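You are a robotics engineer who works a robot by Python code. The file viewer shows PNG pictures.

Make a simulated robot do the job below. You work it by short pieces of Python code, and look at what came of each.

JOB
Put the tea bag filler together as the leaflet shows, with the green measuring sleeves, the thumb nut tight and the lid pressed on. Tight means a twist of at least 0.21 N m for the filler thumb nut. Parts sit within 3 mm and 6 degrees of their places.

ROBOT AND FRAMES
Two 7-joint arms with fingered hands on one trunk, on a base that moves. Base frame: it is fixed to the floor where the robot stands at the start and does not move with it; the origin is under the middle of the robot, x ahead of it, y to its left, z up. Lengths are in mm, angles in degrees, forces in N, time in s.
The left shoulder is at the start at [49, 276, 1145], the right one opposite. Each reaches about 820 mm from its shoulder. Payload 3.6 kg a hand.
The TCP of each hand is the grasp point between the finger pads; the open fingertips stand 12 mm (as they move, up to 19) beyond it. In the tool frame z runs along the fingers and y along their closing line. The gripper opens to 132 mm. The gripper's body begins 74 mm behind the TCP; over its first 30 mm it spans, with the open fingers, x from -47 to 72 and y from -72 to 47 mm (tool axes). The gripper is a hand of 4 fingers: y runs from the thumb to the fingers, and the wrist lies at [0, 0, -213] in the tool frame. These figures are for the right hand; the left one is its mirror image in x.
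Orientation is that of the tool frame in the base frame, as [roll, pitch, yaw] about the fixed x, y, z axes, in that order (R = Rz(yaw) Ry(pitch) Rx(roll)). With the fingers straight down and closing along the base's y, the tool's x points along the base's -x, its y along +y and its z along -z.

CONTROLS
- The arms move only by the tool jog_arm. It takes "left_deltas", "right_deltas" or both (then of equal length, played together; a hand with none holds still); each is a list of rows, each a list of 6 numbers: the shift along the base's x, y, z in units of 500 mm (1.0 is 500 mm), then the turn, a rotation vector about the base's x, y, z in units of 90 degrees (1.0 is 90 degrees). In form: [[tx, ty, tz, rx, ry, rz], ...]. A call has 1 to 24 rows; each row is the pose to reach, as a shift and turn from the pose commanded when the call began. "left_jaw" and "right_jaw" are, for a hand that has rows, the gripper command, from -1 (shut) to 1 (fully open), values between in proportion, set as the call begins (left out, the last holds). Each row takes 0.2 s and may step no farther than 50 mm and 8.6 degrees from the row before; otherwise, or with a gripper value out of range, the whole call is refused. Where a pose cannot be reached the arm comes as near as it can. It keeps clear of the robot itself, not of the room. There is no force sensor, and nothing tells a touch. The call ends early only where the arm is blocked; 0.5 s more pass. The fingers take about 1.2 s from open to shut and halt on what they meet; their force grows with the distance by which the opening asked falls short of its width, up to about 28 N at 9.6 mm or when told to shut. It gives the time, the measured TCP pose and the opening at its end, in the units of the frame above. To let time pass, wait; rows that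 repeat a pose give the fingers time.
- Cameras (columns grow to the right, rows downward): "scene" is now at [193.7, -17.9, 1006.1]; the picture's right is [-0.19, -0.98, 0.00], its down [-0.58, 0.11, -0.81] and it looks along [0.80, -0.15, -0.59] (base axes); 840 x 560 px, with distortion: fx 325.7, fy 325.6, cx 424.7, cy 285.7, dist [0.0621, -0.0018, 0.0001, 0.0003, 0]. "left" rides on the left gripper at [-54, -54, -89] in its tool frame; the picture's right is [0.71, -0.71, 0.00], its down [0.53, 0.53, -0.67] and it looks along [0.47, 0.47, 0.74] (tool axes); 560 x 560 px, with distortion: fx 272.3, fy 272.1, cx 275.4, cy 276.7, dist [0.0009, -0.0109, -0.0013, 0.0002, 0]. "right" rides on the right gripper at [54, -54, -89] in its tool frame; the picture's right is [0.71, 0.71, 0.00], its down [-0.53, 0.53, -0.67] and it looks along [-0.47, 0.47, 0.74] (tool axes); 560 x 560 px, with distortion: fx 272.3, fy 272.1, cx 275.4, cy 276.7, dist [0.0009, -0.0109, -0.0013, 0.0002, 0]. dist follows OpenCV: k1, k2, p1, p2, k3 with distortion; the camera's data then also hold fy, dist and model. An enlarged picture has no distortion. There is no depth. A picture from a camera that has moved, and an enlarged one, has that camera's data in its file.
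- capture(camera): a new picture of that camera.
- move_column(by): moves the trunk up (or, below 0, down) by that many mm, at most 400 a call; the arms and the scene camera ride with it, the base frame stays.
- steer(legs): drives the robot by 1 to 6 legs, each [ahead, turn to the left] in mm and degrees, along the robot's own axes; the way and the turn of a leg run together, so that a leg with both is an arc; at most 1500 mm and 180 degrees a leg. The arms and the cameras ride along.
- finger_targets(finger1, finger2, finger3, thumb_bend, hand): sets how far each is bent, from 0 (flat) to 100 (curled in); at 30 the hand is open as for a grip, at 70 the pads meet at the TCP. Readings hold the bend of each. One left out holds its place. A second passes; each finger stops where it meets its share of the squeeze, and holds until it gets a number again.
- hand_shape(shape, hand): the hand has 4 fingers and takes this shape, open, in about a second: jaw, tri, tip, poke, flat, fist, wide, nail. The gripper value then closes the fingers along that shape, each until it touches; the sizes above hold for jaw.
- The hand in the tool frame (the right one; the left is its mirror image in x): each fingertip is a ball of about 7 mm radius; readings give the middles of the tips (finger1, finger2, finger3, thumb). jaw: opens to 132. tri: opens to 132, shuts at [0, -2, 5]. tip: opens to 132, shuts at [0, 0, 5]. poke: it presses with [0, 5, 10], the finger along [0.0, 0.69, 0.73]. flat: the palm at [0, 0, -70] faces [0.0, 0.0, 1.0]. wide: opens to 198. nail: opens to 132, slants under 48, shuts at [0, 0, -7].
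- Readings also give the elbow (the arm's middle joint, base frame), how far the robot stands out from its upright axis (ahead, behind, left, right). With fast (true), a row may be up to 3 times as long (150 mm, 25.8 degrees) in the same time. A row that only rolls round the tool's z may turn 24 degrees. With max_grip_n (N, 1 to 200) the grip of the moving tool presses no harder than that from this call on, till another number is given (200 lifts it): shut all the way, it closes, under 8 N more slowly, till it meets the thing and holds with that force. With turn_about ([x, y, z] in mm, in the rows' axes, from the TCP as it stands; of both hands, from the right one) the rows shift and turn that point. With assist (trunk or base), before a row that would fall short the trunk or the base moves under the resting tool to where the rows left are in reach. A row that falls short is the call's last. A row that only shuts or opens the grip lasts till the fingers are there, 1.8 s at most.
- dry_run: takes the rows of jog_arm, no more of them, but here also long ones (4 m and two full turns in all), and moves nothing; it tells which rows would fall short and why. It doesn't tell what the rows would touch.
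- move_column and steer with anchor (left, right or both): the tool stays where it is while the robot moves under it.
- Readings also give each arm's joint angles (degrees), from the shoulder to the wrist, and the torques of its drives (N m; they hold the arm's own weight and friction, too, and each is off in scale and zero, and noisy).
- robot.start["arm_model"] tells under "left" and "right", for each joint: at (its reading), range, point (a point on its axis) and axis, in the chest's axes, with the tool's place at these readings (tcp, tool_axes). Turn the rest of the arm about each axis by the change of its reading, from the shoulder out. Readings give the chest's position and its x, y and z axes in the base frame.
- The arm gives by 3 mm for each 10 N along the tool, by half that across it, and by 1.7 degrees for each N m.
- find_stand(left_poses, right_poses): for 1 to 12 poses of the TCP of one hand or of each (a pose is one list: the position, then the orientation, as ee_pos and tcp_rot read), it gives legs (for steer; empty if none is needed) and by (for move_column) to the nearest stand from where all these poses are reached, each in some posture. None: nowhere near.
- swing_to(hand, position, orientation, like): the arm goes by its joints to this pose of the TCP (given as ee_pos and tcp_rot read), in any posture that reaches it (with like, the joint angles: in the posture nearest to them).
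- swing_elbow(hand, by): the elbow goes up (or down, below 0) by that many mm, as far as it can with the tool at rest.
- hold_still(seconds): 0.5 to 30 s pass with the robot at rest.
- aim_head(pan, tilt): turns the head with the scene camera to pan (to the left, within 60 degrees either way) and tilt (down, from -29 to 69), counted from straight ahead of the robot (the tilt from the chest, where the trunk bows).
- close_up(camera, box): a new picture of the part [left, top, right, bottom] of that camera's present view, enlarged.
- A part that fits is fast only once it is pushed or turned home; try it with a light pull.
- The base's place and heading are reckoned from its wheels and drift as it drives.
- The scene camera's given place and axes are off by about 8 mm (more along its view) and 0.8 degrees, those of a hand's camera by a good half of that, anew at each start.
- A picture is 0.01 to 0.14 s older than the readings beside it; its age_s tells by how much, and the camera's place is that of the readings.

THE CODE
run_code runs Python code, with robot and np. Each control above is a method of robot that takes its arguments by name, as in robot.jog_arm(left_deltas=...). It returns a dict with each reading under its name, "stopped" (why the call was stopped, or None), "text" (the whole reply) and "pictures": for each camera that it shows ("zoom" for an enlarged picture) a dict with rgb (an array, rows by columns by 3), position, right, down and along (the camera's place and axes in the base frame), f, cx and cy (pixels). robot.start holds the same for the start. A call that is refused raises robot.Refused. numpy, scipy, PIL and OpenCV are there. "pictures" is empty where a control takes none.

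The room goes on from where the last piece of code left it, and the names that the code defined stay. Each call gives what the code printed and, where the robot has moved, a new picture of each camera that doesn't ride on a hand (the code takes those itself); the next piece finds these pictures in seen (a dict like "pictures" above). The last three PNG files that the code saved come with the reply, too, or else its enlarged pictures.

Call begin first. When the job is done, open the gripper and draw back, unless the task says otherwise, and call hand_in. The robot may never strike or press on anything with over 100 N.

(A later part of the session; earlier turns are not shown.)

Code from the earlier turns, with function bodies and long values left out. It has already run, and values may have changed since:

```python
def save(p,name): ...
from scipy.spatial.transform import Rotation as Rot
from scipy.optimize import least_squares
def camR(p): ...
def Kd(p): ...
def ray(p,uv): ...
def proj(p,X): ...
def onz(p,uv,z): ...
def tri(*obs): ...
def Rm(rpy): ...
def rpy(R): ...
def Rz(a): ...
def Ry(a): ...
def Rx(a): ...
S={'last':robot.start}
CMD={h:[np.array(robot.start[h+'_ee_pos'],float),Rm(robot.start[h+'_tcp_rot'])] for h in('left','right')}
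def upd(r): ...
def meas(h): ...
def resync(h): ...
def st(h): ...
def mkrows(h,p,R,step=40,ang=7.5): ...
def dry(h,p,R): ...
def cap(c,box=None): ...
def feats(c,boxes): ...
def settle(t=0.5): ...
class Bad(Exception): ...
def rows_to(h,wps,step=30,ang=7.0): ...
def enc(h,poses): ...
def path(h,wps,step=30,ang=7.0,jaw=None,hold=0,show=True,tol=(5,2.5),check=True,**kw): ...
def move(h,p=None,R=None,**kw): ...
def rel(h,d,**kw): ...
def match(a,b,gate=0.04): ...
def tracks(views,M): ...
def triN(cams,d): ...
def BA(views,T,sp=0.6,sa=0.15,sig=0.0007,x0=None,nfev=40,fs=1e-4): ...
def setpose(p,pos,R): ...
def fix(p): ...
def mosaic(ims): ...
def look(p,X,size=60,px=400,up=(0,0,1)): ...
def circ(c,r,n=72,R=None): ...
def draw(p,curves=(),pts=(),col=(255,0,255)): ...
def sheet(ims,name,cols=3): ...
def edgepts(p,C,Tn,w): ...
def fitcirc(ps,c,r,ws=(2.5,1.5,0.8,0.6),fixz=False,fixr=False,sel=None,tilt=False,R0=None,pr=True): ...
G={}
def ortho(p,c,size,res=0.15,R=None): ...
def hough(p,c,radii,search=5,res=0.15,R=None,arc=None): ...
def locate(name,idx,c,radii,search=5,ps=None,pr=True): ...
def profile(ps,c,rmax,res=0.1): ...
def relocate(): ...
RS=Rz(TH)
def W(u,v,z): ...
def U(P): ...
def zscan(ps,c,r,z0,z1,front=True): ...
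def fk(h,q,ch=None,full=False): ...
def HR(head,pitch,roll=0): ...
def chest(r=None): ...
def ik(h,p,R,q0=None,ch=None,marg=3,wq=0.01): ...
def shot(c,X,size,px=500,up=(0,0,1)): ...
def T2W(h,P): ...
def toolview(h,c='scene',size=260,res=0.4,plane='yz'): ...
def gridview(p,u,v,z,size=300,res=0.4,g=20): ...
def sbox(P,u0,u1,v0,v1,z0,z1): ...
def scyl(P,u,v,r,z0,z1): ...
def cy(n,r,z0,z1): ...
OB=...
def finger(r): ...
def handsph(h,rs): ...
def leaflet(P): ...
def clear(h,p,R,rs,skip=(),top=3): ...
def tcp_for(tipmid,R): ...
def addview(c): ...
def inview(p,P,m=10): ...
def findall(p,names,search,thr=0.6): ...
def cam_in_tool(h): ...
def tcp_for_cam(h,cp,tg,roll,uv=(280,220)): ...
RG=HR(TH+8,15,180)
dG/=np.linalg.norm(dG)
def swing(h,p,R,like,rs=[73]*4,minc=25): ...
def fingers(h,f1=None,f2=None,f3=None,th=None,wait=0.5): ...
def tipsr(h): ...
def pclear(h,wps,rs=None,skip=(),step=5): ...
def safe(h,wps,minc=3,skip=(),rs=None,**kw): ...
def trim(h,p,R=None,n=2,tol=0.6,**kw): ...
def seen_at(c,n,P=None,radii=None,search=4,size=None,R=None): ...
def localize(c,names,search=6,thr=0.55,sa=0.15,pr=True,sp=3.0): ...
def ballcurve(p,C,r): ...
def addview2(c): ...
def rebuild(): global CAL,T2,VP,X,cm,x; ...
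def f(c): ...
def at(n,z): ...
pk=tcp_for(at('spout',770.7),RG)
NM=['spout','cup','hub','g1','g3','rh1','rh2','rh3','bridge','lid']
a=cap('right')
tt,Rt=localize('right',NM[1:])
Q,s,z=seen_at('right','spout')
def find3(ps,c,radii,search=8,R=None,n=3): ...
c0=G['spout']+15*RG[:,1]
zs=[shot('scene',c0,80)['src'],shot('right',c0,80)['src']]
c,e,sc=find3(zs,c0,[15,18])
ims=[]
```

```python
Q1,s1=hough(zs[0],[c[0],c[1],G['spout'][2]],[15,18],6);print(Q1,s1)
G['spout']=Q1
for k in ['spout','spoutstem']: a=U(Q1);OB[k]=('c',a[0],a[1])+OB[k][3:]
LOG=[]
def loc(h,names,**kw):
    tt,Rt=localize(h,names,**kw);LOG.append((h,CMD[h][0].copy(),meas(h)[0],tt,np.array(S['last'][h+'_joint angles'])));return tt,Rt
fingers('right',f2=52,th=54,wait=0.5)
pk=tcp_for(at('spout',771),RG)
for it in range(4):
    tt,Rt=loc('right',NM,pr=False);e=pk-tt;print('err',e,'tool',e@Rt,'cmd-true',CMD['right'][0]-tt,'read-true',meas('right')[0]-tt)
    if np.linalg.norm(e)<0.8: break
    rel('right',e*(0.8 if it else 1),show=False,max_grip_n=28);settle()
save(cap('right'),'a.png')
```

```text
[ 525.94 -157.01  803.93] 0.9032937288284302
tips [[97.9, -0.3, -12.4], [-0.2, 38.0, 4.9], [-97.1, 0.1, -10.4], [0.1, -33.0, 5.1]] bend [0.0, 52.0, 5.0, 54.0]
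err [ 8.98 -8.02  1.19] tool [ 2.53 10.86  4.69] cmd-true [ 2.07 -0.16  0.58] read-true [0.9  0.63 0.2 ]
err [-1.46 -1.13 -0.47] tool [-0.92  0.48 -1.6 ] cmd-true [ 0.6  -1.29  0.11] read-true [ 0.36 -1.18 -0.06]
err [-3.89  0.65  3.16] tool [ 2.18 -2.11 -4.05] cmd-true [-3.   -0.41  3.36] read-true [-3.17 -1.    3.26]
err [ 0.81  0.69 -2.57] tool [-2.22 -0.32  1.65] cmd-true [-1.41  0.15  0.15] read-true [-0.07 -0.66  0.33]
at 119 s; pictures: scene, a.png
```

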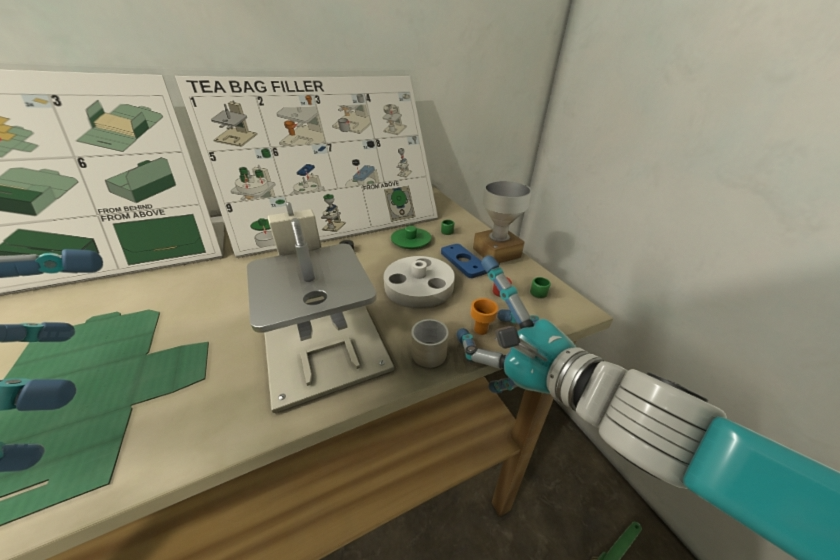

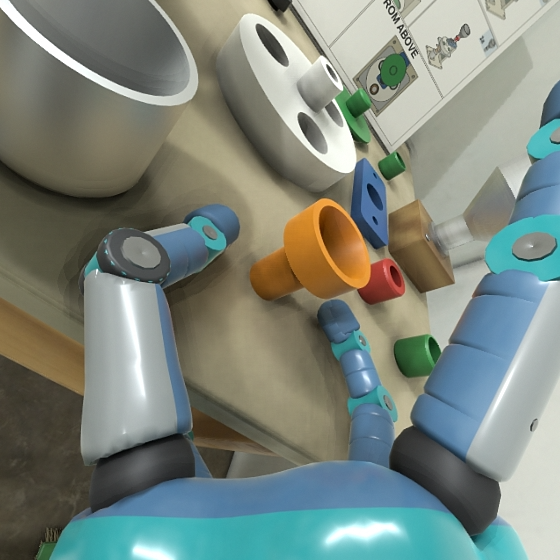

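```python
tt,Rt=loc('right',NM);e=pk-tt;print('err',e,'tool',e@Rt,'cmd-true',CMD['right'][0]-tt,'read-true',meas('right')[0]-tt)
st('right');print(clear('right',tt,Rt,[98,17,97,17],top=6),clear('right',tt,Rt,[98,'tuck',97,'tuck'],top=2))
q=shot('right',at('spout',790),80,560);sheet([draw(q,[circ(G['spout'],18),circ(at('spout',761),10)]),shot('scene',pk,160,560)],'a.png')
```

```text
loc right true-read [ 0.22 -0.02 -0.01] [ 0.08  0.04 -0.01] sd [0.14 0.15 0.14] {'spout': 0.03, 'cup': 0.03, 'hub': 0.04, 'g3': 0.09, 'rh1': 0.03, 'rh2': 0.06, 'rh3': 0.03, 'bridge': 0.06}
err [ 1.05  1.07 -0.99] tool [-0.6  -0.58  1.6 ] cmd-true [-0.52  1.08 -0.33] read-true [-0.22  0.02  0.01]
t=119.5 right pos [ 520.2 -159.9  772.2] rot [-179.6  -74.8   22. ] err [ 0.29 -1.06  0.34] [ 0.02  0.22 -0.08] w 89.9 
   q [  3.3  18.7 -30.2  88.7 -32.7  -8.6 141.1] tau [ 7.11  1.42  1.13  4.72 -0.17  0.28  0.03] bend [0.0, 52.0, 5.0, 54.0]
[(-1.0, 'spoutstem', 'th'), (3.2, 'table', 'f2'), (9.5, 'spout', 'th'), (27.3, 'cup', 'th'), (64.4, 'red', 'f2'), (72.7, 'rotor', 'th')] [(10.0, 'table', 'f2'), (14.4, 'spout', 'th')]
at 119 s; pictures: a.png
```

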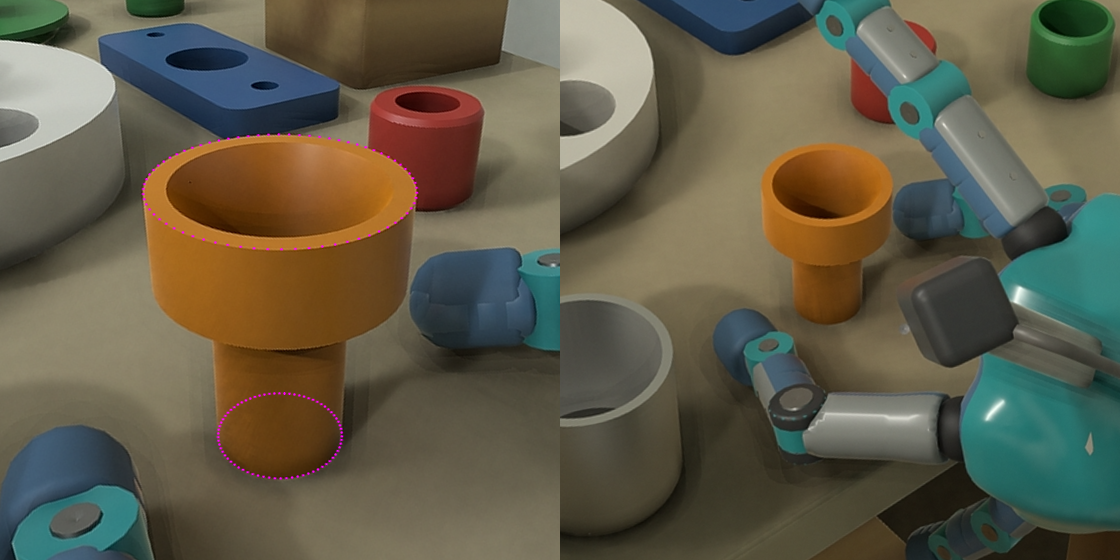

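```python
rel('right',e+0.5*dG,show=False);settle()
tt,Rt=loc('right',NM);e=pk-tt;print('err',e,'tool',e@Rt)
if np.abs(e@Rt).max()<1.6:
    fingers('right',f2=60,th=63,wait=0.7)
    fingers('right',f2=72,wait=1.5)
    zs=[shot('scene',G['spout'],80)['src'],shot('right',G['spout'],80)['src']]
    for z in zs: print(hough(z,G['spout'],[15,18],6)[0]-G['spout'])
    ims=[]
    for z in zs+[shot('left',G['spout']-[0,0,15],90)['src']]:
        c=G['spout'];q=look(z,c-[0,0,15],90,500);ims.append(draw(q,[circ(c,18),circ(c-[0,0,14],18),circ(c-[0,0,44],10)]))
    sheet(ims,'a.png',3)
```

```text
loc right true-read [0.24 0.12 0.57] [ 0.01 -0.04 -0.1 ] sd [0.24 0.17 0.19] {'spout': 0.03, 'hub': 0.12, 'g3': 0.03, 'rh1': 0.05, 'rh2': 0.11, 'rh3': 0.03, 'bridge': 0.03}
err [ 0.24 -0.97 -1.37] tool [-1.36  0.99  0.22]
tips [[97.9, -0.3, -12.4], [-0.3, 24.4, 5.9], [-97.1, 0.1, -10.4], [-0.4, -17.9, 5.1]] bend [0.0, 60.0, 5.0, 63.0]
tips [[97.9, -0.3, -12.4], [-0.3, 7.0, 5.9], [-97.1, 0.1, -10.4], [0.4, -20.4, 6.1]] bend [0.0, 70.0, 5.0, 63.0]
[-3.64  4.55  0.  ]
[-3.66  5.02  0.  ]
at 125 s; pictures: scene, a.png
```

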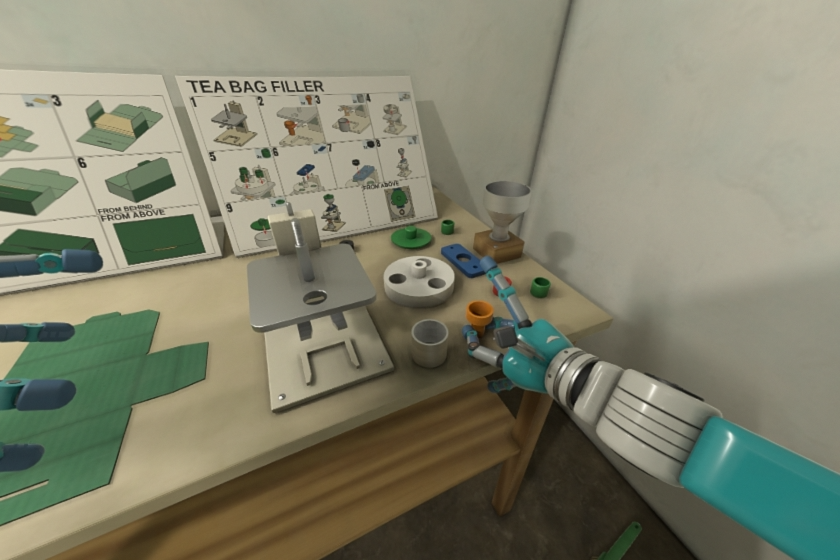

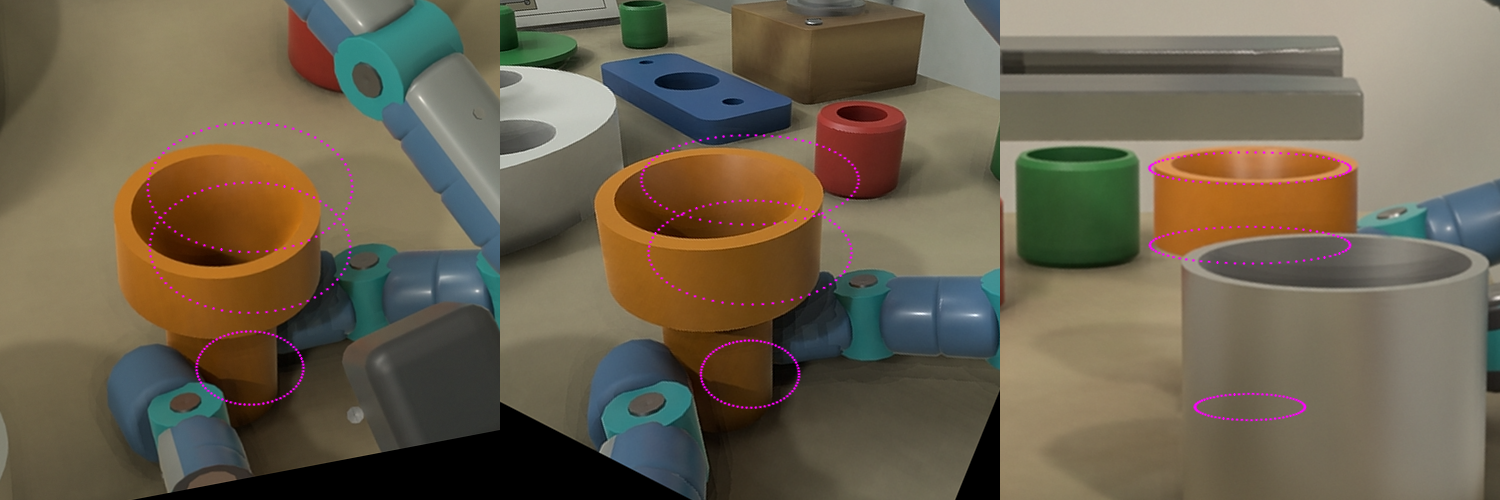

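```python
def model_pts(p,c,R,model):
    "model items: ('c',r,dz,vis) circle, vis: 'all','near','far'; ('s',r,z0,z1) silhouette lines"
    o=(p['position']-c)@R;a0=np.arctan2(o[1],o[0]);dist=np.hypot(o[0],o[1]);P=[];Tn=[]
    for m in model:
        off=np.array(m[4]) if len(m)>4 else np.zeros(3);oo=o-off;a0=np.arctan2(oo[1],oo[0]);dist=np.hypot(oo[0],oo[1])
        if m[0]=='c':
            a=a0+{'all':np.linspace(0,2*np.pi,80,endpoint=False),'near':np.linspace(-1.25,1.25,36),'far':np.pi+np.linspace(-1.25,1.25,36)}[m[3]]
            P.append(off+np.c_[m[1]*np.cos(a),m[1]*np.sin(a),m[2]+0*a]);Tn.append(np.c_[-np.sin(a),np.cos(a),0*a])
        elif m[0]=='s' and dist>m[1]*1.05:
            z=np.linspace(m[2],m[3],14)
            for sg in(-1,1):
                a=a0+sg*np.arccos(m[1]/dist);P.append(off+np.c_[m[1]*np.cos(a)+0*z,m[1]*np.sin(a)+0*z,z]);Tn.append(np.c_[0*z,0*z,1+0*z])
    return np.vstack(P),np.vstack(Tn)
def fitpose(ps,c,R,model,ws=(1.2,0.8,0.5,0.4),sig=(5,5,5,5,5,0.01),pr=True):
    c0=np.array(c,float);x=np.zeros(6);sig=np.array(sig,float)
    pose=lambda x:(c0+x[:3],Rot.from_rotvec(x[3:],degrees=True).as_matrix()@R)
    for w in ws:
        obs=[];cc,RR=pose(x)
        for p in ps:
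            sc=p['f']/np.linalg.norm(cc-p['position']);L,Tn=model_pts(p,cc,RR,model if not isinstance(model,dict) else model[p['cam']])
            e,n,ok=edgepts(p,cc+L@RR.T,Tn@RR.T,max(2,w*sc))
            if ok.any(): obs.append((p,L[ok],e[ok],n[ok],sc))
        def res(x):
            cc,RR=pose(x);return np.r_[np.concatenate([((proj(p,cc+L@RR.T)-e)*n).sum(1)/sc for p,L,e,n,sc in obs]),0.1*x/sig]
        s=least_squares(res,x,loss='cauchy',f_scale=0.1,x_scale=np.minimum(sig,1));x=s.x
    cc,RR=pose(x);e=np.abs(s.fun[:-6])
    if pr: print('fit U',U(cc),'tilt(u,v) deg',np.degrees((RS.T@RR[:,2])[:2]),'n',len(e),'med',round(float(np.median(e)),3),'inl',round(float((e<0.2).mean()),2))
    return cc,RR
def overlay(p,c,R,model,size,px=500,cen=None):
    q=look(p,c if cen is None else cen,size,px);L,_=model_pts(q,c,R,model);return draw(q,[c+L@R.T])
MSP=[('c',18,0,'all'),('c',15,0,'all'),('c',18,-14,'near'),('s',18,-13,-1),('s',10,-42,-22)]
rel('right',[0,0,12],step=6);settle();print(S['last']['right_fingertips'])
c=G['spout']+[-3.65,4.8,12];z=shot('right',c-[0,0,15],80)['src'];c,s=hough(z,c,[15,18],5);print(s)
c,Rs=fitpose([z],c,np.eye(3),MSP)
tp,Rt=meas('right');INH=(Rt.T@(c-tp),Rt.T@Rs);print('in hand',INH[0],INH[1][:,2])
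zl=shot('left',c-[0,0,15],90)['src']
sheet([overlay(z,c,Rs,MSP,80,560,c-[0,0,15]),overlay(shot('scene',c-[0,0,15],80)['src'],c,Rs,MSP,80,560,c-[0,0,15])],'a.png')
```

```text
t=125.5 right pos [ 520.4 -157.2  784.7] rot [-179.6  -74.8   22. ] err [-1.02  0.38  1.83] [ 0.02  0.22 -0.08] w 86.8 
   q [  4.3  20.9 -32.5  91.3 -33.9 -11.8 144.8] tau [ 8.26  1.43  1.35  4.76 -0.11  0.3   0.01] bend [0.0, 70.0, 5.0, 63.0]
[[97.9, -0.3, -12.4], [-0.3, 7.0, 5.9], [-97.1, 0.1, -10.4], [0.4, -20.4, 6.1]]
0.6041739583015442
fit U [ -60.46 -199.37  818.34] tilt(u,v) deg [-0.25  1.44] n 234 med 0.019 inl 0.98
in hand [32.43 -8.2  -5.43] [ 0.96 -0.03 -0.26]
at 126 s; pictures: scene, a.png
```

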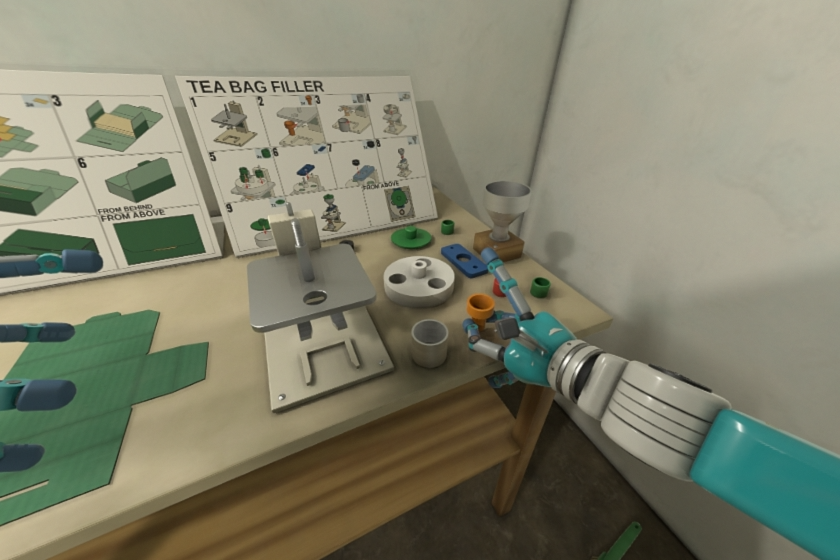

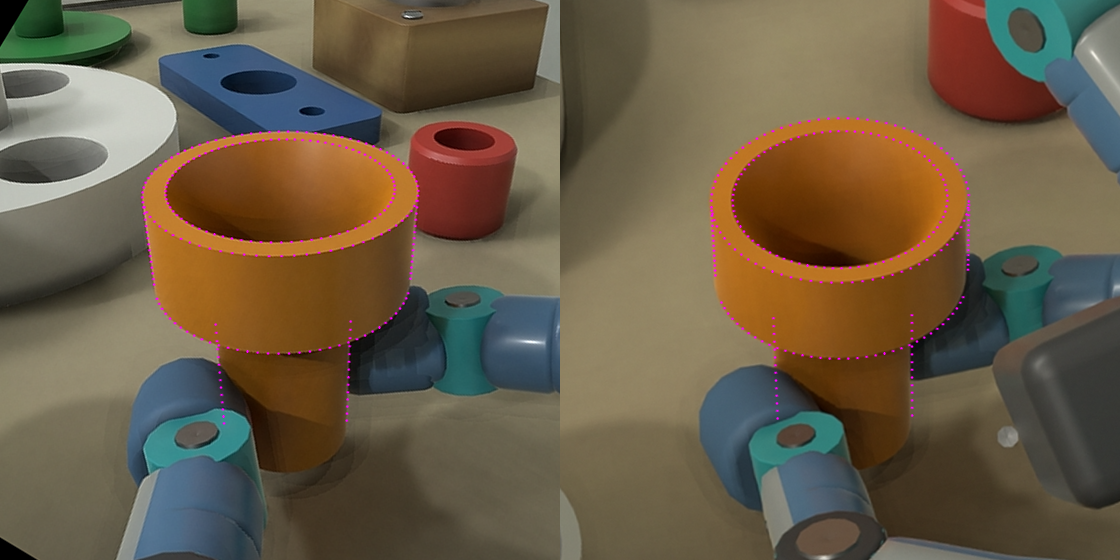

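```python
def inhand(h,model,size=80,cen=(0,0,-15),ws=(1.2,0.8,0.5,0.4),sig=(5,5,5,5,5,0.01),show=None):
    global INH
    tp,Rt=meas(h);c=tp+Rt@INH[0];R=Rt@INH[1];z=shot(h,c+R@np.array(cen),size)['src']
    c,R=fitpose([z],c,R,model,ws=ws,sig=sig);new=(Rt.T@(c-tp),Rt.T@R)
    print('  in hand',new[0],'moved',new[0]-INH[0],'turned',round(float(np.degrees(np.arccos(min(1,new[1][:,2]@INH[1][:,2])))),2));INH=new
    return overlay(z,c,R,model,size,560,c+R@np.array(cen))
fingers('right',f1=12,wait=0.7);a=inhand('right',MSP)
fingers('right',f1=0,wait=0.7);a=inhand('right',MSP)
p0=CMD['right'][0].copy()
safe('right',[(p0-38*dG,RG),(p0-38*dG+[0,0,62],RG)],skip=('spout','spoutstem'),step=12);settle()
b=inhand('right',MSP)
sheet([a,b],'a.png')
```

```text
tips [[90.2, -0.2, -4.2], [0.9, 9.9, 5.7], [-97.1, 0.1, -10.4], [0.2, -17.5, 5.2]] bend [11.0, 68.0, 5.0, 64.0]
fit U [ -63.5  -199.49  820.06] tilt(u,v) deg [0.71 2.13] n 130 med 0.089 inl 0.75
  in hand [33.32 -8.47 -8.74] moved [ 0.89 -0.27 -3.3 ] turned 1.18
tips [[96.3, 0.6, -9.7], [0.0, 6.5, 5.5], [-97.1, 0.1, -10.4], [-0.7, -20.3, 6.4]] bend [6.0, 70.0, 5.0, 63.0]
fit U [ -61.09 -200.2   818.27] tilt(u,v) deg [-0.93  0.99] n 231 med 0.018 inl 0.98
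  in hand [32.2  -7.43 -6.04] moved [-1.12  1.04  2.7 ] turned 1.99
clear [(10.7, 'table', 'f3'), (26.2, 'cup', 'th'), (73.1, 'red', 'f2'), (75.6, 'rotor', 'th')]
t=132.0 right pos [ 486.1 -172.5  843.3] rot [-179.7  -74.9   22.2] err [-0.21 -0.39 -1.57] [0.03 0.12 0.02] w 84.1 
   q [  2.1  32.6 -37.3 110.2 -27.6 -24.2 145.8] tau [ 7.12  2.38  1.97  4.64 -0.35  0.18  0.1 ] bend [6.0, 70.0, 5.0, 63.0]
fit U [ -97.49 -206.96  876.84] tilt(u,v) deg [-1.72  1.87] n 120 med 0.063 inl 0.78
  in hand [32.01 -6.86 -5.46] moved [-0.19  0.57  0.58] turned 1.1
at 133 s; pictures: scene, a.png
```

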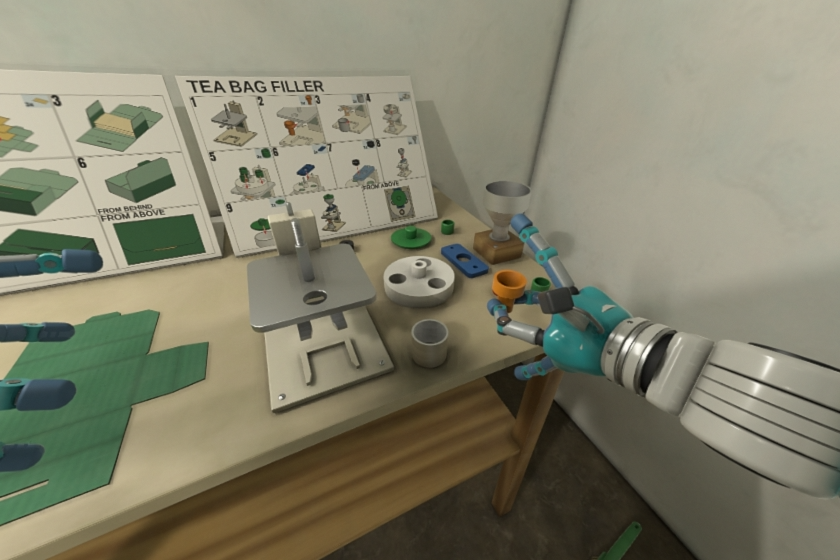

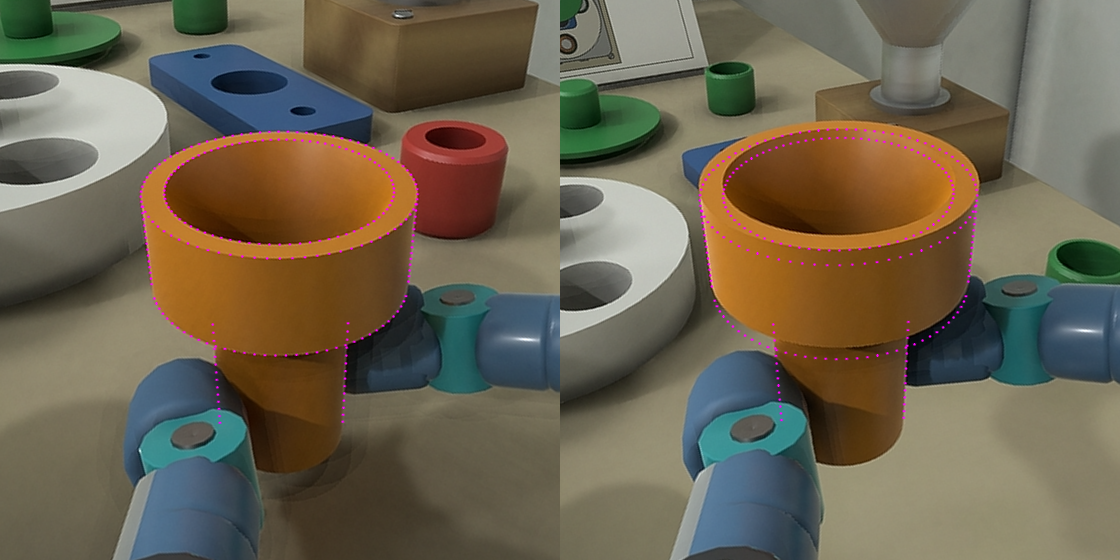

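```python
def inhand(h,model,radii,size=80,cen=(0,0,-15),ws=(1.2,0.8,0.5,0.4),sig=(5,5,5,5,5,0.01),search=5,pr=True):
    global INH
    tp,Rt=meas(h);c=tp+Rt@INH[0];R=Rt@INH[1];z=shot(h,c+R@np.array(cen),size)['src']
    if radii:
        Q,s=hough(z,c,radii,search,R=R);v=Q-z['position'];c1=z['position']+v/np.linalg.norm(v)*np.linalg.norm(c-z['position'])
        best=None
        for cc in(Q,c1,(Q+c1)/2):
            a,b=fitpose([z],cc,R,model,ws=ws,sig=sig,pr=False);sc=score(z,a,b,model)
            if best is None or sc>best[0]: best=(sc,a,b)
        c,R=best[1:]
    c,R=fitpose([z],c,R,model,ws=ws[-2:] if radii else ws,sig=sig,pr=pr);new=(Rt.T@(c-tp),Rt.T@R)
    if pr: print('  in hand',new[0],'moved',new[0]-INH[0],'turned',round(float(np.degrees(np.arccos(min(1,new[1][:,2]@INH[1][:,2])))),2),'score',round(score(z,c,R,model),2))
    INH=new
    return overlay(z,c,R,model,size,560,c+R@np.array(cen))
def score(p,c,R,model):
    sc=p['f']/np.linalg.norm(c-p['position']);L,Tn=model_pts(p,c,R,model);C=c+L@R.T
    e,n,ok=edgepts(p,C,Tn@R.T,max(2,0.5*sc));d=np.abs(((proj(p,C)-e)*n).sum(1))/sc
    return float((ok&(d<0.15)).mean())
a=inhand('right',MSP,[15,18])
rel('right',[0,0,35],step=12);settle()
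fingers('right',f3=25,wait=0.5);fingers('right',f3=45,wait=1.0)
b=inhand('right',MSP,[15,18]);settle(3);b=inhand('right',MSP,[15,18]);print(S['last']['right_fingertips'])
sheet([a,b,cap('right')],'a.png')
```

```text
fit U [ -97.58 -206.99  878.58] tilt(u,v) deg [-0.82  1.08] n 239 med 0.018 inl 0.98
  in hand [33.67 -6.83 -6.  ] moved [ 1.66  0.02 -0.54] turned 1.19 score 0.91
t=134.2 right pos [ 484.7 -173.2  880.5] rot [-179.6  -74.9   22.2] err [-1.61 -1.09  0.63] [0.06 0.13 0.12] w 84.1 
   q [  4.3  36.4 -38.  116.9 -22.  -30.4 143.9] tau [ 6.44  2.27  2.35  4.41 -0.43  0.37  0.  ] bend [6.0, 70.0, 5.0, 63.0]
tips [[96.3, 0.6, -9.7], [0.3, 7.6, 6.8], [-77.4, -0.6, 3.3], [0.3, -19.0, 4.9]] bend [6.0, 69.0, 25.0, 63.0]
tips [[96.3, 0.6, -9.7], [0.5, 9.0, 6.4], [-56.5, -0.8, 7.5], [-0.4, -18.8, 5.0]] bend [6.0, 68.0, 40.0, 62.0]
fit U [-101.19 -209.73  915.73] tilt(u,v) deg [-1.37  0.39] n 191 med 0.102 inl 0.72
  in hand [33.13 -4.72 -8.23] moved [-0.55  2.12 -2.23] turned 0.86 score 0.47
fit U [ -99.46 -210.2   914.93] tilt(u,v) deg [-2.81 -0.19] n 197 med 0.08 inl 0.85
  in hand [32.78 -4.01 -6.43] moved [-0.35  0.71  1.8 ] turned 1.56 score 0.59
[[96.3, 0.6, -9.7], [0.5, 9.0, 6.4], [-56.5, -0.8, 7.5], [-0.4, -18.8, 5.0]]
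at 141 s; pictures: scene, a.png
```

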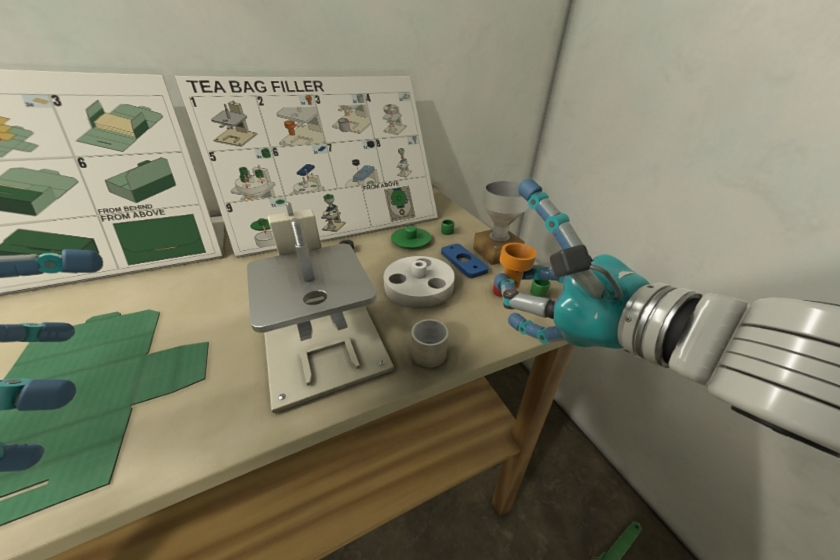

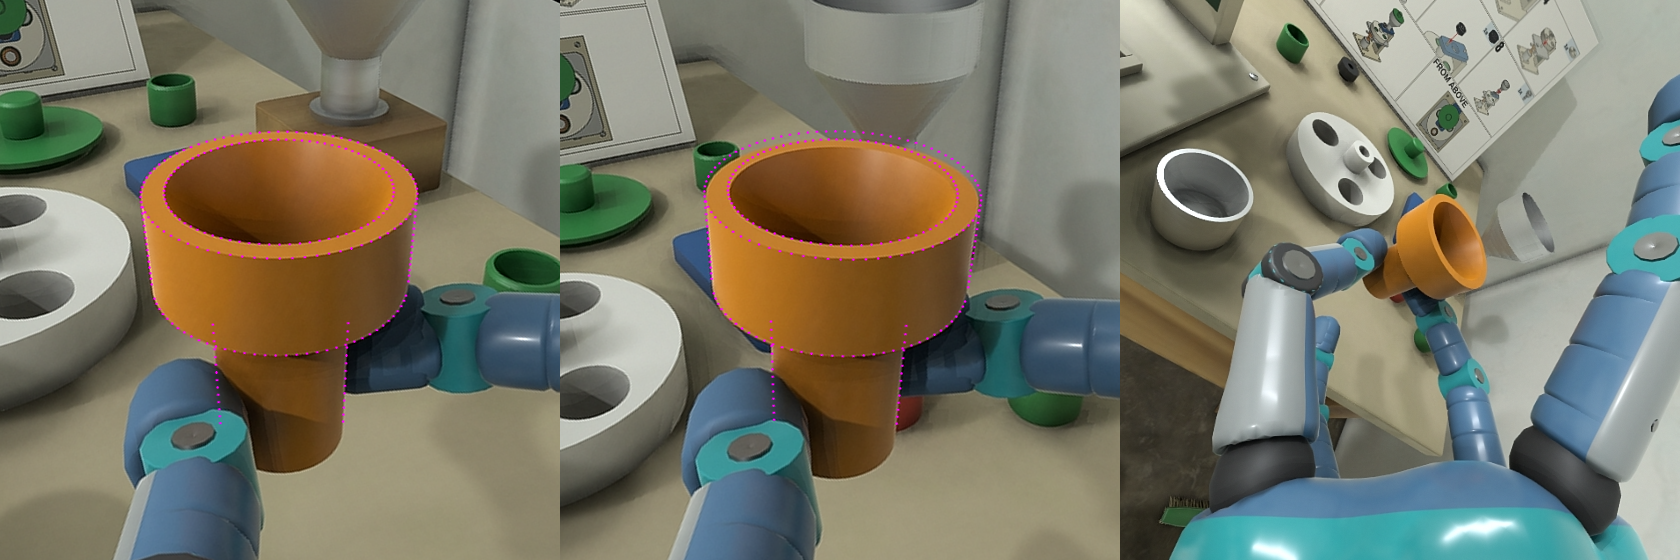

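```python
rng=np.random.default_rng(0)
def multifit(ps,c,R,model,n=10,dp=1.5,da=2.5,good=0.85,sig=(5,5,5,5,5,0.01),ws=(1.2,0.8,0.5,0.4)):
    best=None;free=(np.array(sig)>0.2)*1.0
    for i in range(n):
        cc,RR=(c,R) if best is None or i%2 else best[1:]
        if i: cc=cc+rng.normal(0,dp,3)*free[:3];RR=Rot.from_rotvec(rng.normal(0,da,3)*free[3:],degrees=True).as_matrix()@RR
        try: a,b=fitpose(ps,cc,RR,model,ws=ws,sig=sig,pr=False)
        except Exception: continue
        sc=np.mean([score(p,a,b,model if not isinstance(model,dict) else model[p['cam']]) for p in ps])
        if best is None or sc>best[0]: best=(sc,a,b)
        if sc>good: break
    return best
def inhand(h,model,radii,size=80,cen=(0,0,-15),sig=(5,5,5,5,5,0.01),search=5,pr=True,good=0.85,n=14):
    global INH
    tp,Rt=meas(h);c=tp+Rt@INH[0];R=Rt@INH[1];z=shot(h,c+R@np.array(cen),size)['src']
    if radii:
        Q,s=hough(z,c,radii,search,R=R);v=Q-z['position'];c=z['position']+v/np.linalg.norm(v)*np.linalg.norm(c-z['position'])
    sc,c,R=multifit([z],c,R,model,sig=sig,good=good,n=n);new=(Rt.T@(c-tp),Rt.T@R)
    if pr: print('  U',U(c),'tilt(u,v)',np.degrees((RS.T@R[:,2])[:2]),'in hand',new[0],'moved',new[0]-INH[0],'turned',round(float(np.degrees(np.arccos(min(1,new[1][:,2]@INH[1][:,2])))),2),'score',round(sc,2))
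    INH=new
    return overlay(z,c,R,model,size,560,c+R@np.array(cen))
fingers('right',f3=52,wait=1.5)
a=inhand('right',MSP,[15,18]);settle(2);b=inhand('right',MSP,[15,18]);print(S['last']['right_fingertips'])
sheet([a,b],'a.png')
```

```text
tips [[96.3, 0.6, -9.7], [0.0, 9.5, 4.6], [-37.0, 0.3, 5.0], [-0.6, -18.1, 5.3]] bend [6.0, 68.0, 52.0, 63.0]
  U [ -99.43 -210.92  913.78] tilt(u,v) [-2.12 -0.85] in hand [31.65 -3.29 -6.2 ] moved [-1.13  0.72  0.23] turned 0.96 score 0.92
  U [ -99.44 -210.92  913.78] tilt(u,v) [-2.13 -0.88] in hand [31.65 -3.29 -6.21] moved [-0.  0. -0.] turned 0.02 score 0.91
[[96.3, 0.6, -9.7], [0.0, 9.5, 4.6], [-37.0, 0.3, 5.0], [-0.6, -18.1, 5.3]]
at 146 s; pictures: scene, a.png
```

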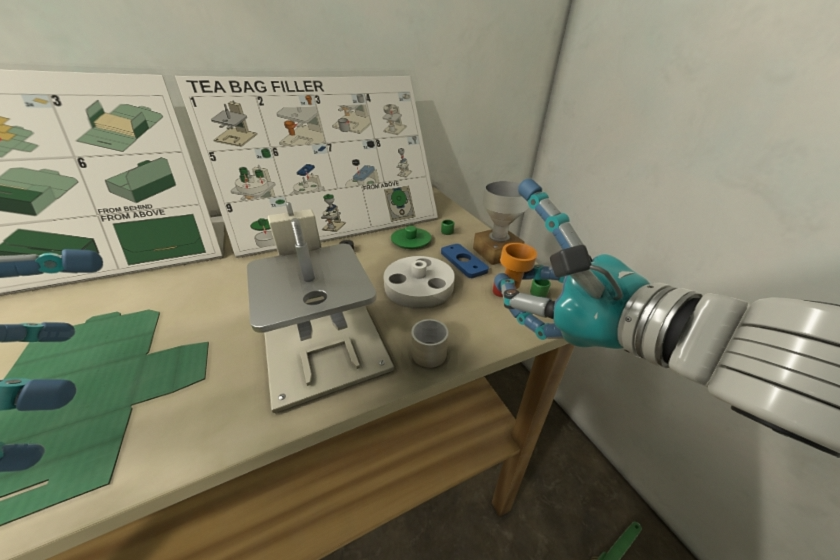

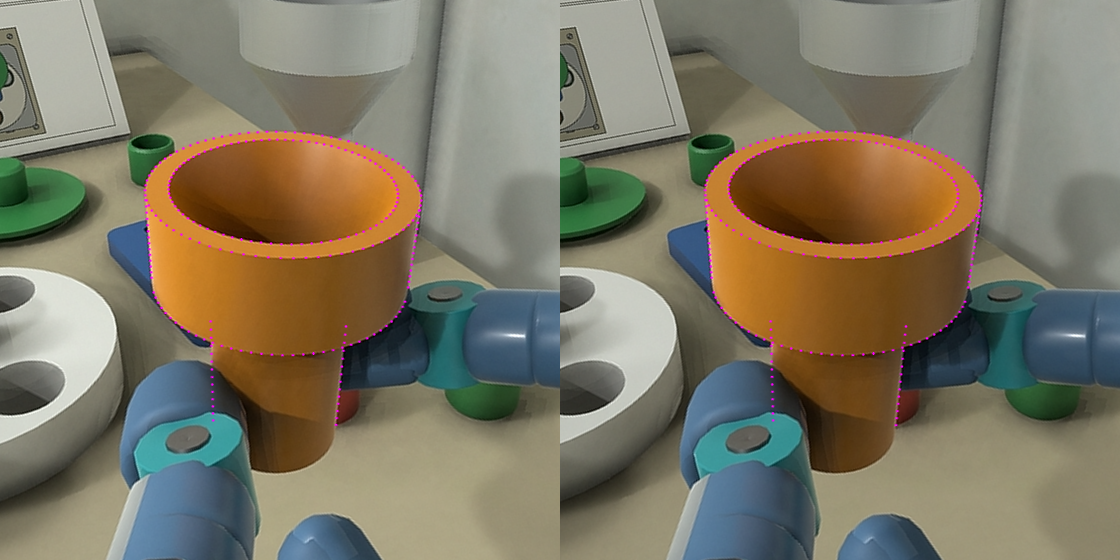

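```python
def level(Rt,axis):
    a=Rt@axis;v=np.cross(a,[0,0,1]);s=np.linalg.norm(v)
    return Rot.from_rotvec(v/(s+1e-12)*np.arcsin(s)).as_matrix()@Rt
def hold_pose(P,Rt): return np.array(P)-Rt@INH[0],Rt
RI=level(RG,INH[1][:,2]);print(rpy(RI),RI[:,2])
SK=('spout','spoutstem')
for u in(-95,-60,-37): print(u,clear('right',*hold_pose(W(u,0,863.5),RI),tipsr('right'),SK,top=4))
print(clear('right',*hold_pose(W(-37,0,862),RI),[96,30,37,30],SK,top=4))
safe('right',[hold_pose(W(-98,-60,900),RI),hold_pose(W(-95,0,863.5),RI)],skip=SK,step=20,minc=8);settle();st('right')
a=inhand('right',MSP,[15,18])
sheet([a,cap('right'),shot('left',W(-65,0,845),130,560),shot('scene',W(-65,0,845),160,560)],'a.png',2)
```

```text
[178.45 -72.66  23.96] [ 0.88  0.36 -0.3 ]
-95 [(23.5, 'forkR', 'f2'), (23.5, 'table', 'f3'), (27.1, 'forkL', 'th'), (31.1, 'plate', 'f3')]
-60 [(1.8, 'forkR', 'f2'), (3.8, 'forkL', 'th'), (16.2, 'plate', 'f3'), (20.5, 'railR', 'f3')]
-37 [(-0.2, 'forkL', 'th'), (1.6, 'forkR', 'f2'), (7.5, 'spindle', 'f1'), (12.6, 'forkB', 'f2')]
[(5.5, 'forkL', 'th'), (7.5, 'spindle', 'f1'), (9.4, 'forkR', 'f2'), (13.3, 'plate', 'f3')]
clear [(21.7, 'forkR', 'f2'), (23.5, 'table', 'f3'), (25.3, 'deck', 'f2'), (26.1, 'forkL', 'th')]
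t=148.6 right pos [436.   31.9 829.9] rot [178.9 -73.   23.7] err [ 0.75  0.53 -0.47] [ 0.26 -0.26  0.17] w 83.4 
   q [  3.5   3.7 -52.5  98.2 -49.5 -38.7 145.6] tau [ 5.1  -3.44 -0.36  4.95 -0.49  0.2   0.1 ] bend [6.0, 68.0, 52.0, 63.0]
t=149.1 right pos [435.9  31.9 829.9] rot [178.9 -72.9  23.7] err [ 0.65  0.53 -0.47] [ 0.22 -0.16  0.17] w 83.4 
   q [  3.6   3.7 -52.5  98.3 -49.4 -38.7 145.5] tau [ 6.62 -2.36 -0.11  5.43 -0.35  0.24  0.01] bend [6.0, 68.0, 52.0, 63.0]
  U [-94.51   1.52 863.  ] tilt(u,v) [-0.35 -0.32] in hand [31.61 -4.55 -6.16] moved [-0.03 -1.26  0.05] turned 0.2 score 0.85
at 149 s; pictures: scene, a.png
```

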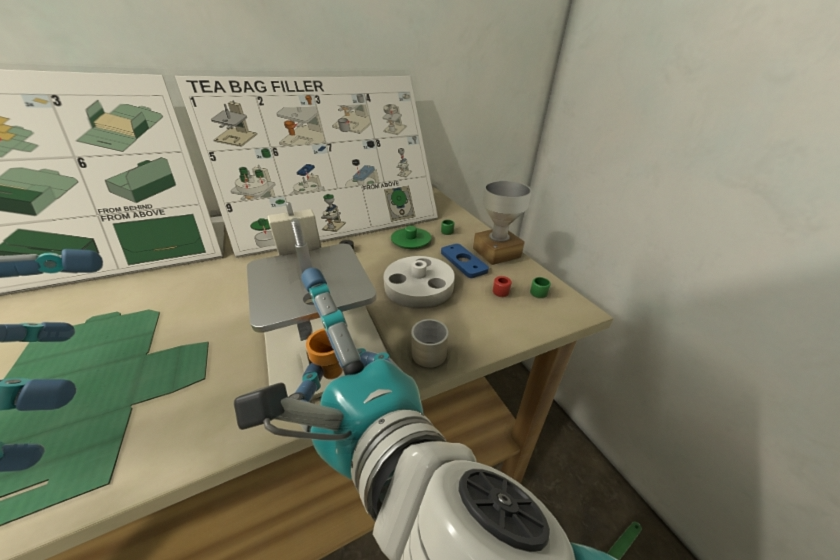

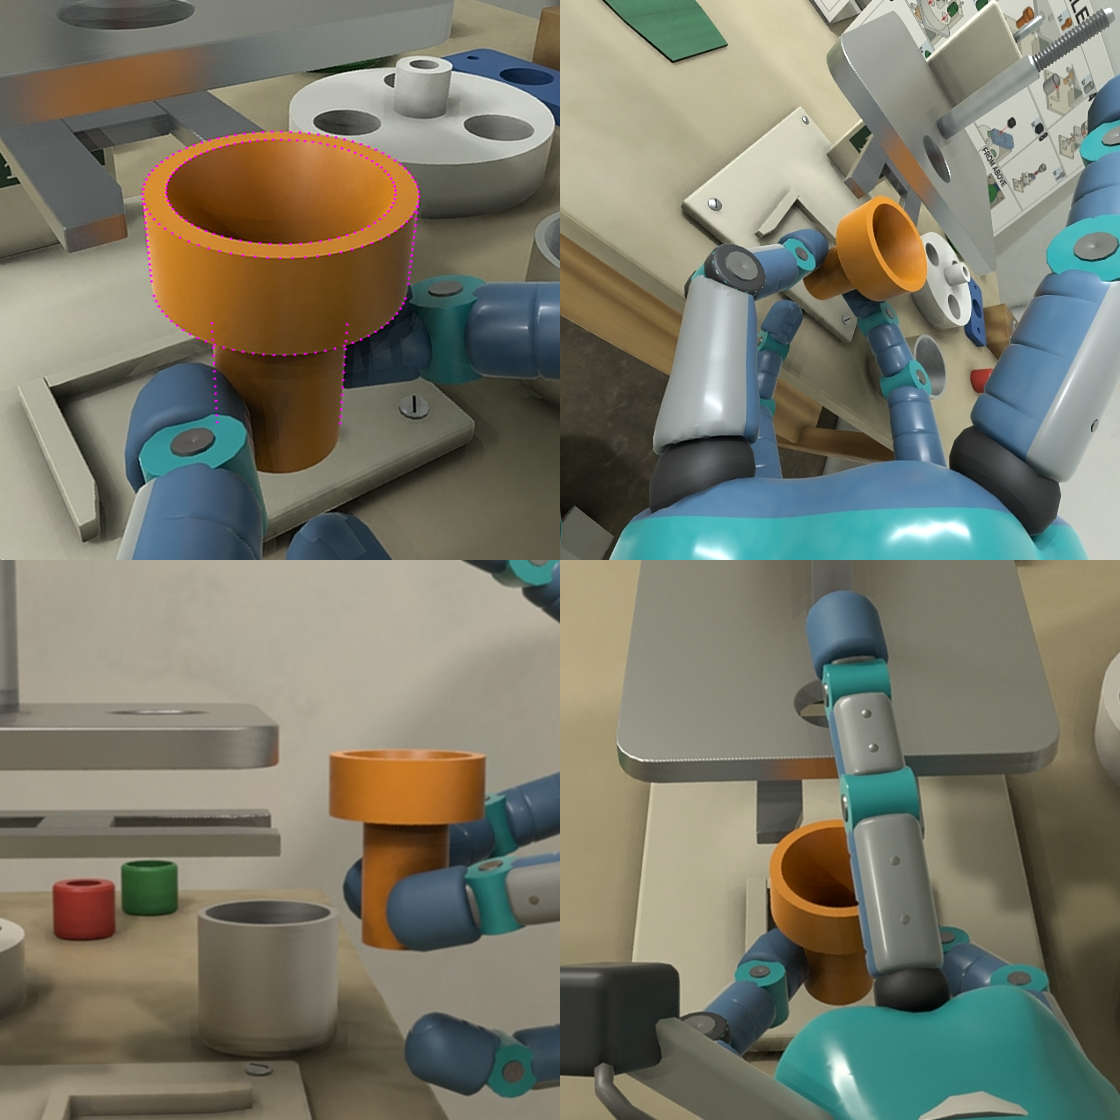

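```python
RI=Rz(-4)@Ry(0)@level(RI,INH[1][:,2])
RI=Rot.from_rotvec(RS[:,1]*-1.0,degrees=True).as_matrix()@RI
for u in(-60,-37): print(u,clear('right',*hold_pose(W(u,0,863.3),RI),tipsr('right'),SK,top=4))
move('right',*hold_pose(W(-88,0,863.5),RI),step=8);settle()
NS=['deckhole','hub','rh1','rh2','rh3','cup','bridge','g1','spindle','pin','lid']
def partpose(h,model,radii,names,**kw):
    im=inhand(h,model,radii,pr=False,**kw);tt,Rt=loc(h,names,search=4);c=tt+Rt@INH[0];R=Rt@INH[1]
    print('PART U',U(c),'tilt',np.degrees((RS.T@R[:,2])[:2]),'inhand',INH[0],'cmd-true',CMD[h][0]-tt);return c,R,im
c,Rs,im=partpose('right',MSP,[15,18],NS)
def boxcurves(o,n=25):
    _,u0,u1,v0,v1,z0,z1=o;t=np.linspace(0,1,n);out=[]
    for z in(z0,z1):
        for a,b in[((u0,v0),(u1,v0)),((u1,v0),(u1,v1)),((u1,v1),(u0,v1)),((u0,v1),(u0,v0))]:
            out.append(np.array([W(a[0]+(b[0]-a[0])*s,a[1]+(b[1]-a[1])*s,z) for s in t]))
    return out
q=shot('left',W(-70,0,852),80,700);L,_=model_pts(q,c,Rs,MSP)
sheet([draw(q,boxcurves(OB['deck'],60)+boxcurves(OB['forkL'])+[c+L@Rs.T]),q],'a.png')
```

```text
-60 [(2.5, 'forkR', 'f2'), (3.7, 'forkL', 'th'), (15.7, 'plate', 'f3'), (19.7, 'railR', 'f3')]
-37 [(0.4, 'forkL', 'th'), (1.9, 'forkR', 'f2'), (8.7, 'spindle', 'f1'), (12.9, 'forkB', 'f2')]
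t=149.7 right pos [441.4  32.3 829.8] rot [178.  -73.7  20.5] err [-1.16  0.21 -0.59] [ 0.16 -0.15  0.11] w 83.4 
   q [  3.    0.5 -51.8  95.2 -55.7 -40.3 149.6] tau [ 5.14 -3.46 -0.62  4.81 -0.49  0.28  0.09] bend [6.0, 68.0, 52.0, 63.0]
loc right true-read [ 0.5   0.25 -0.51] [0.01 0.03 0.02] sd [0.34 0.18 0.2 ] {'deckhole': 0.03, 'hub': 0.06, 'rh1': 0.04, 'rh3': 0.08, 'cup': 0.0, 'bridge': 0.15}
PART U [-88.27   0.5  863.15] tilt [-0.95 -0.  ] inhand [32.38 -4.42 -6.15] cmd-true [ 0.56 -0.55  1.1 ]
at 150 s; pictures: scene, a.png
```

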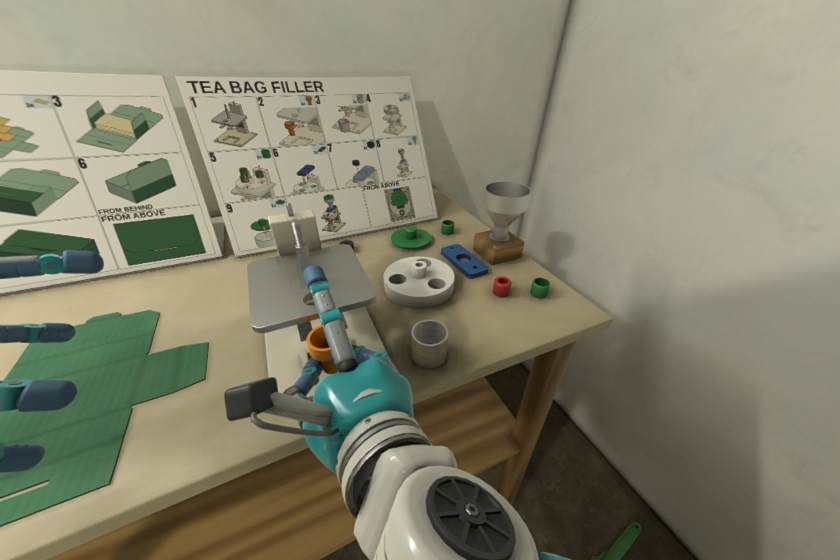

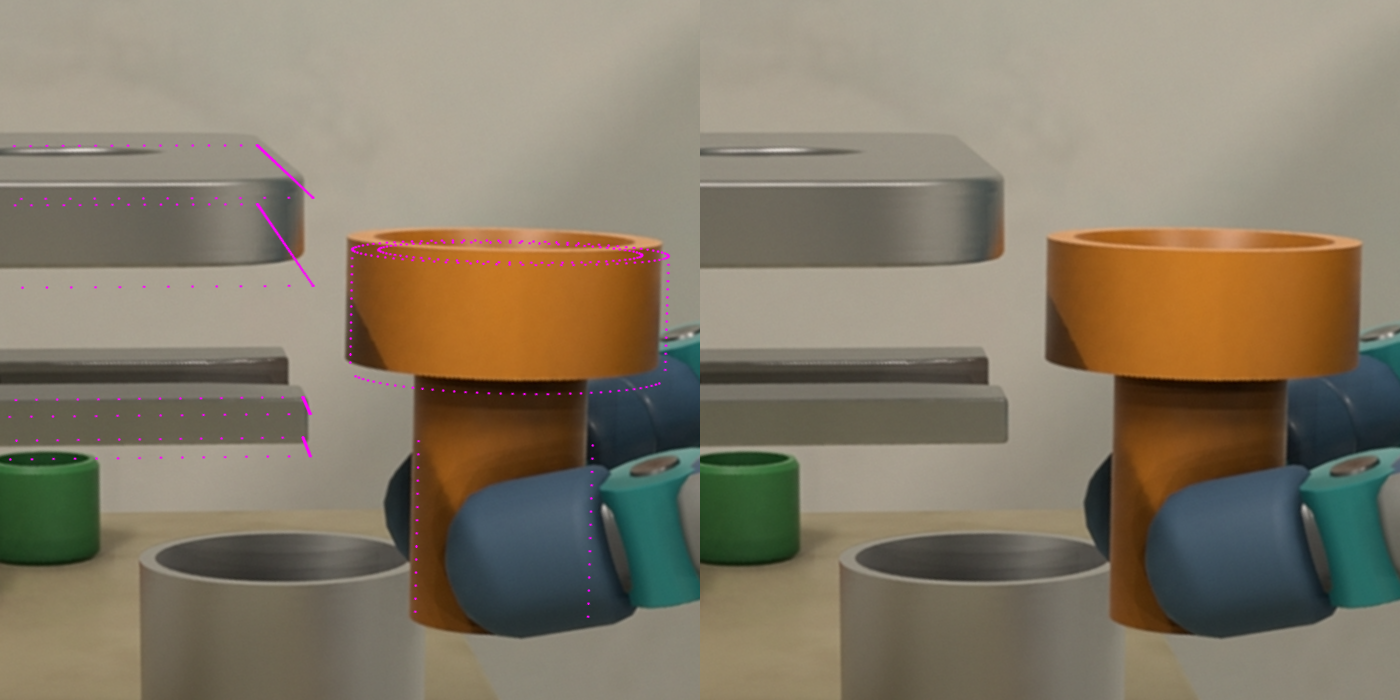

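```python
def steppart(h,target,c,step=5,**kw):
    rel(h,np.array(target)-c,step=step,show=False,**kw);settle()
steppart('right',W(-72,0,863.4),c)
c,Rs,im=partpose('right',MSP,[15,18],NS,good=0.7)
a=shot('left',W(-60,0,850),90,600)
if abs(U(c)[1])<2 and abs(U(c)[2]-863.3)<1.3:
    steppart('right',W(-60,0,863.3),c)
    c,Rs,im=partpose('right',MSP,None,NS,good=0.6,n=1)
sheet([a,shot('left',W(-60,0,850),90,600),im,cap('right')],'a.png',2)
```

```text
loc right true-read [ 1.03 -0.04 -0.3 ] [0.01 0.02 0.02] sd [1.03 0.18 0.33] {'deckhole': 0.0, 'rh1': 0.04, 'bridge': 0.05}
PART U [-71.78  -0.32 863.21] tilt [-0.88  0.03] inhand [31.15 -2.83 -7.99] cmd-true [-1.19 -2.49  0.64]
loc right true-read [-0.14  0.73  0.18] [ 0.04  0.03 -0.  ] sd [1.28 0.2  0.4 ] {'deckhole': 0.01, 'rh1': 0.02}
PART U [-62.64   1.42 865.79] tilt [-0.64  2.73] inhand [32.43 -4.16 -8.27] cmd-true [ 1.4  -1.9  -0.55]
at 153 s; pictures: scene, a.png
```

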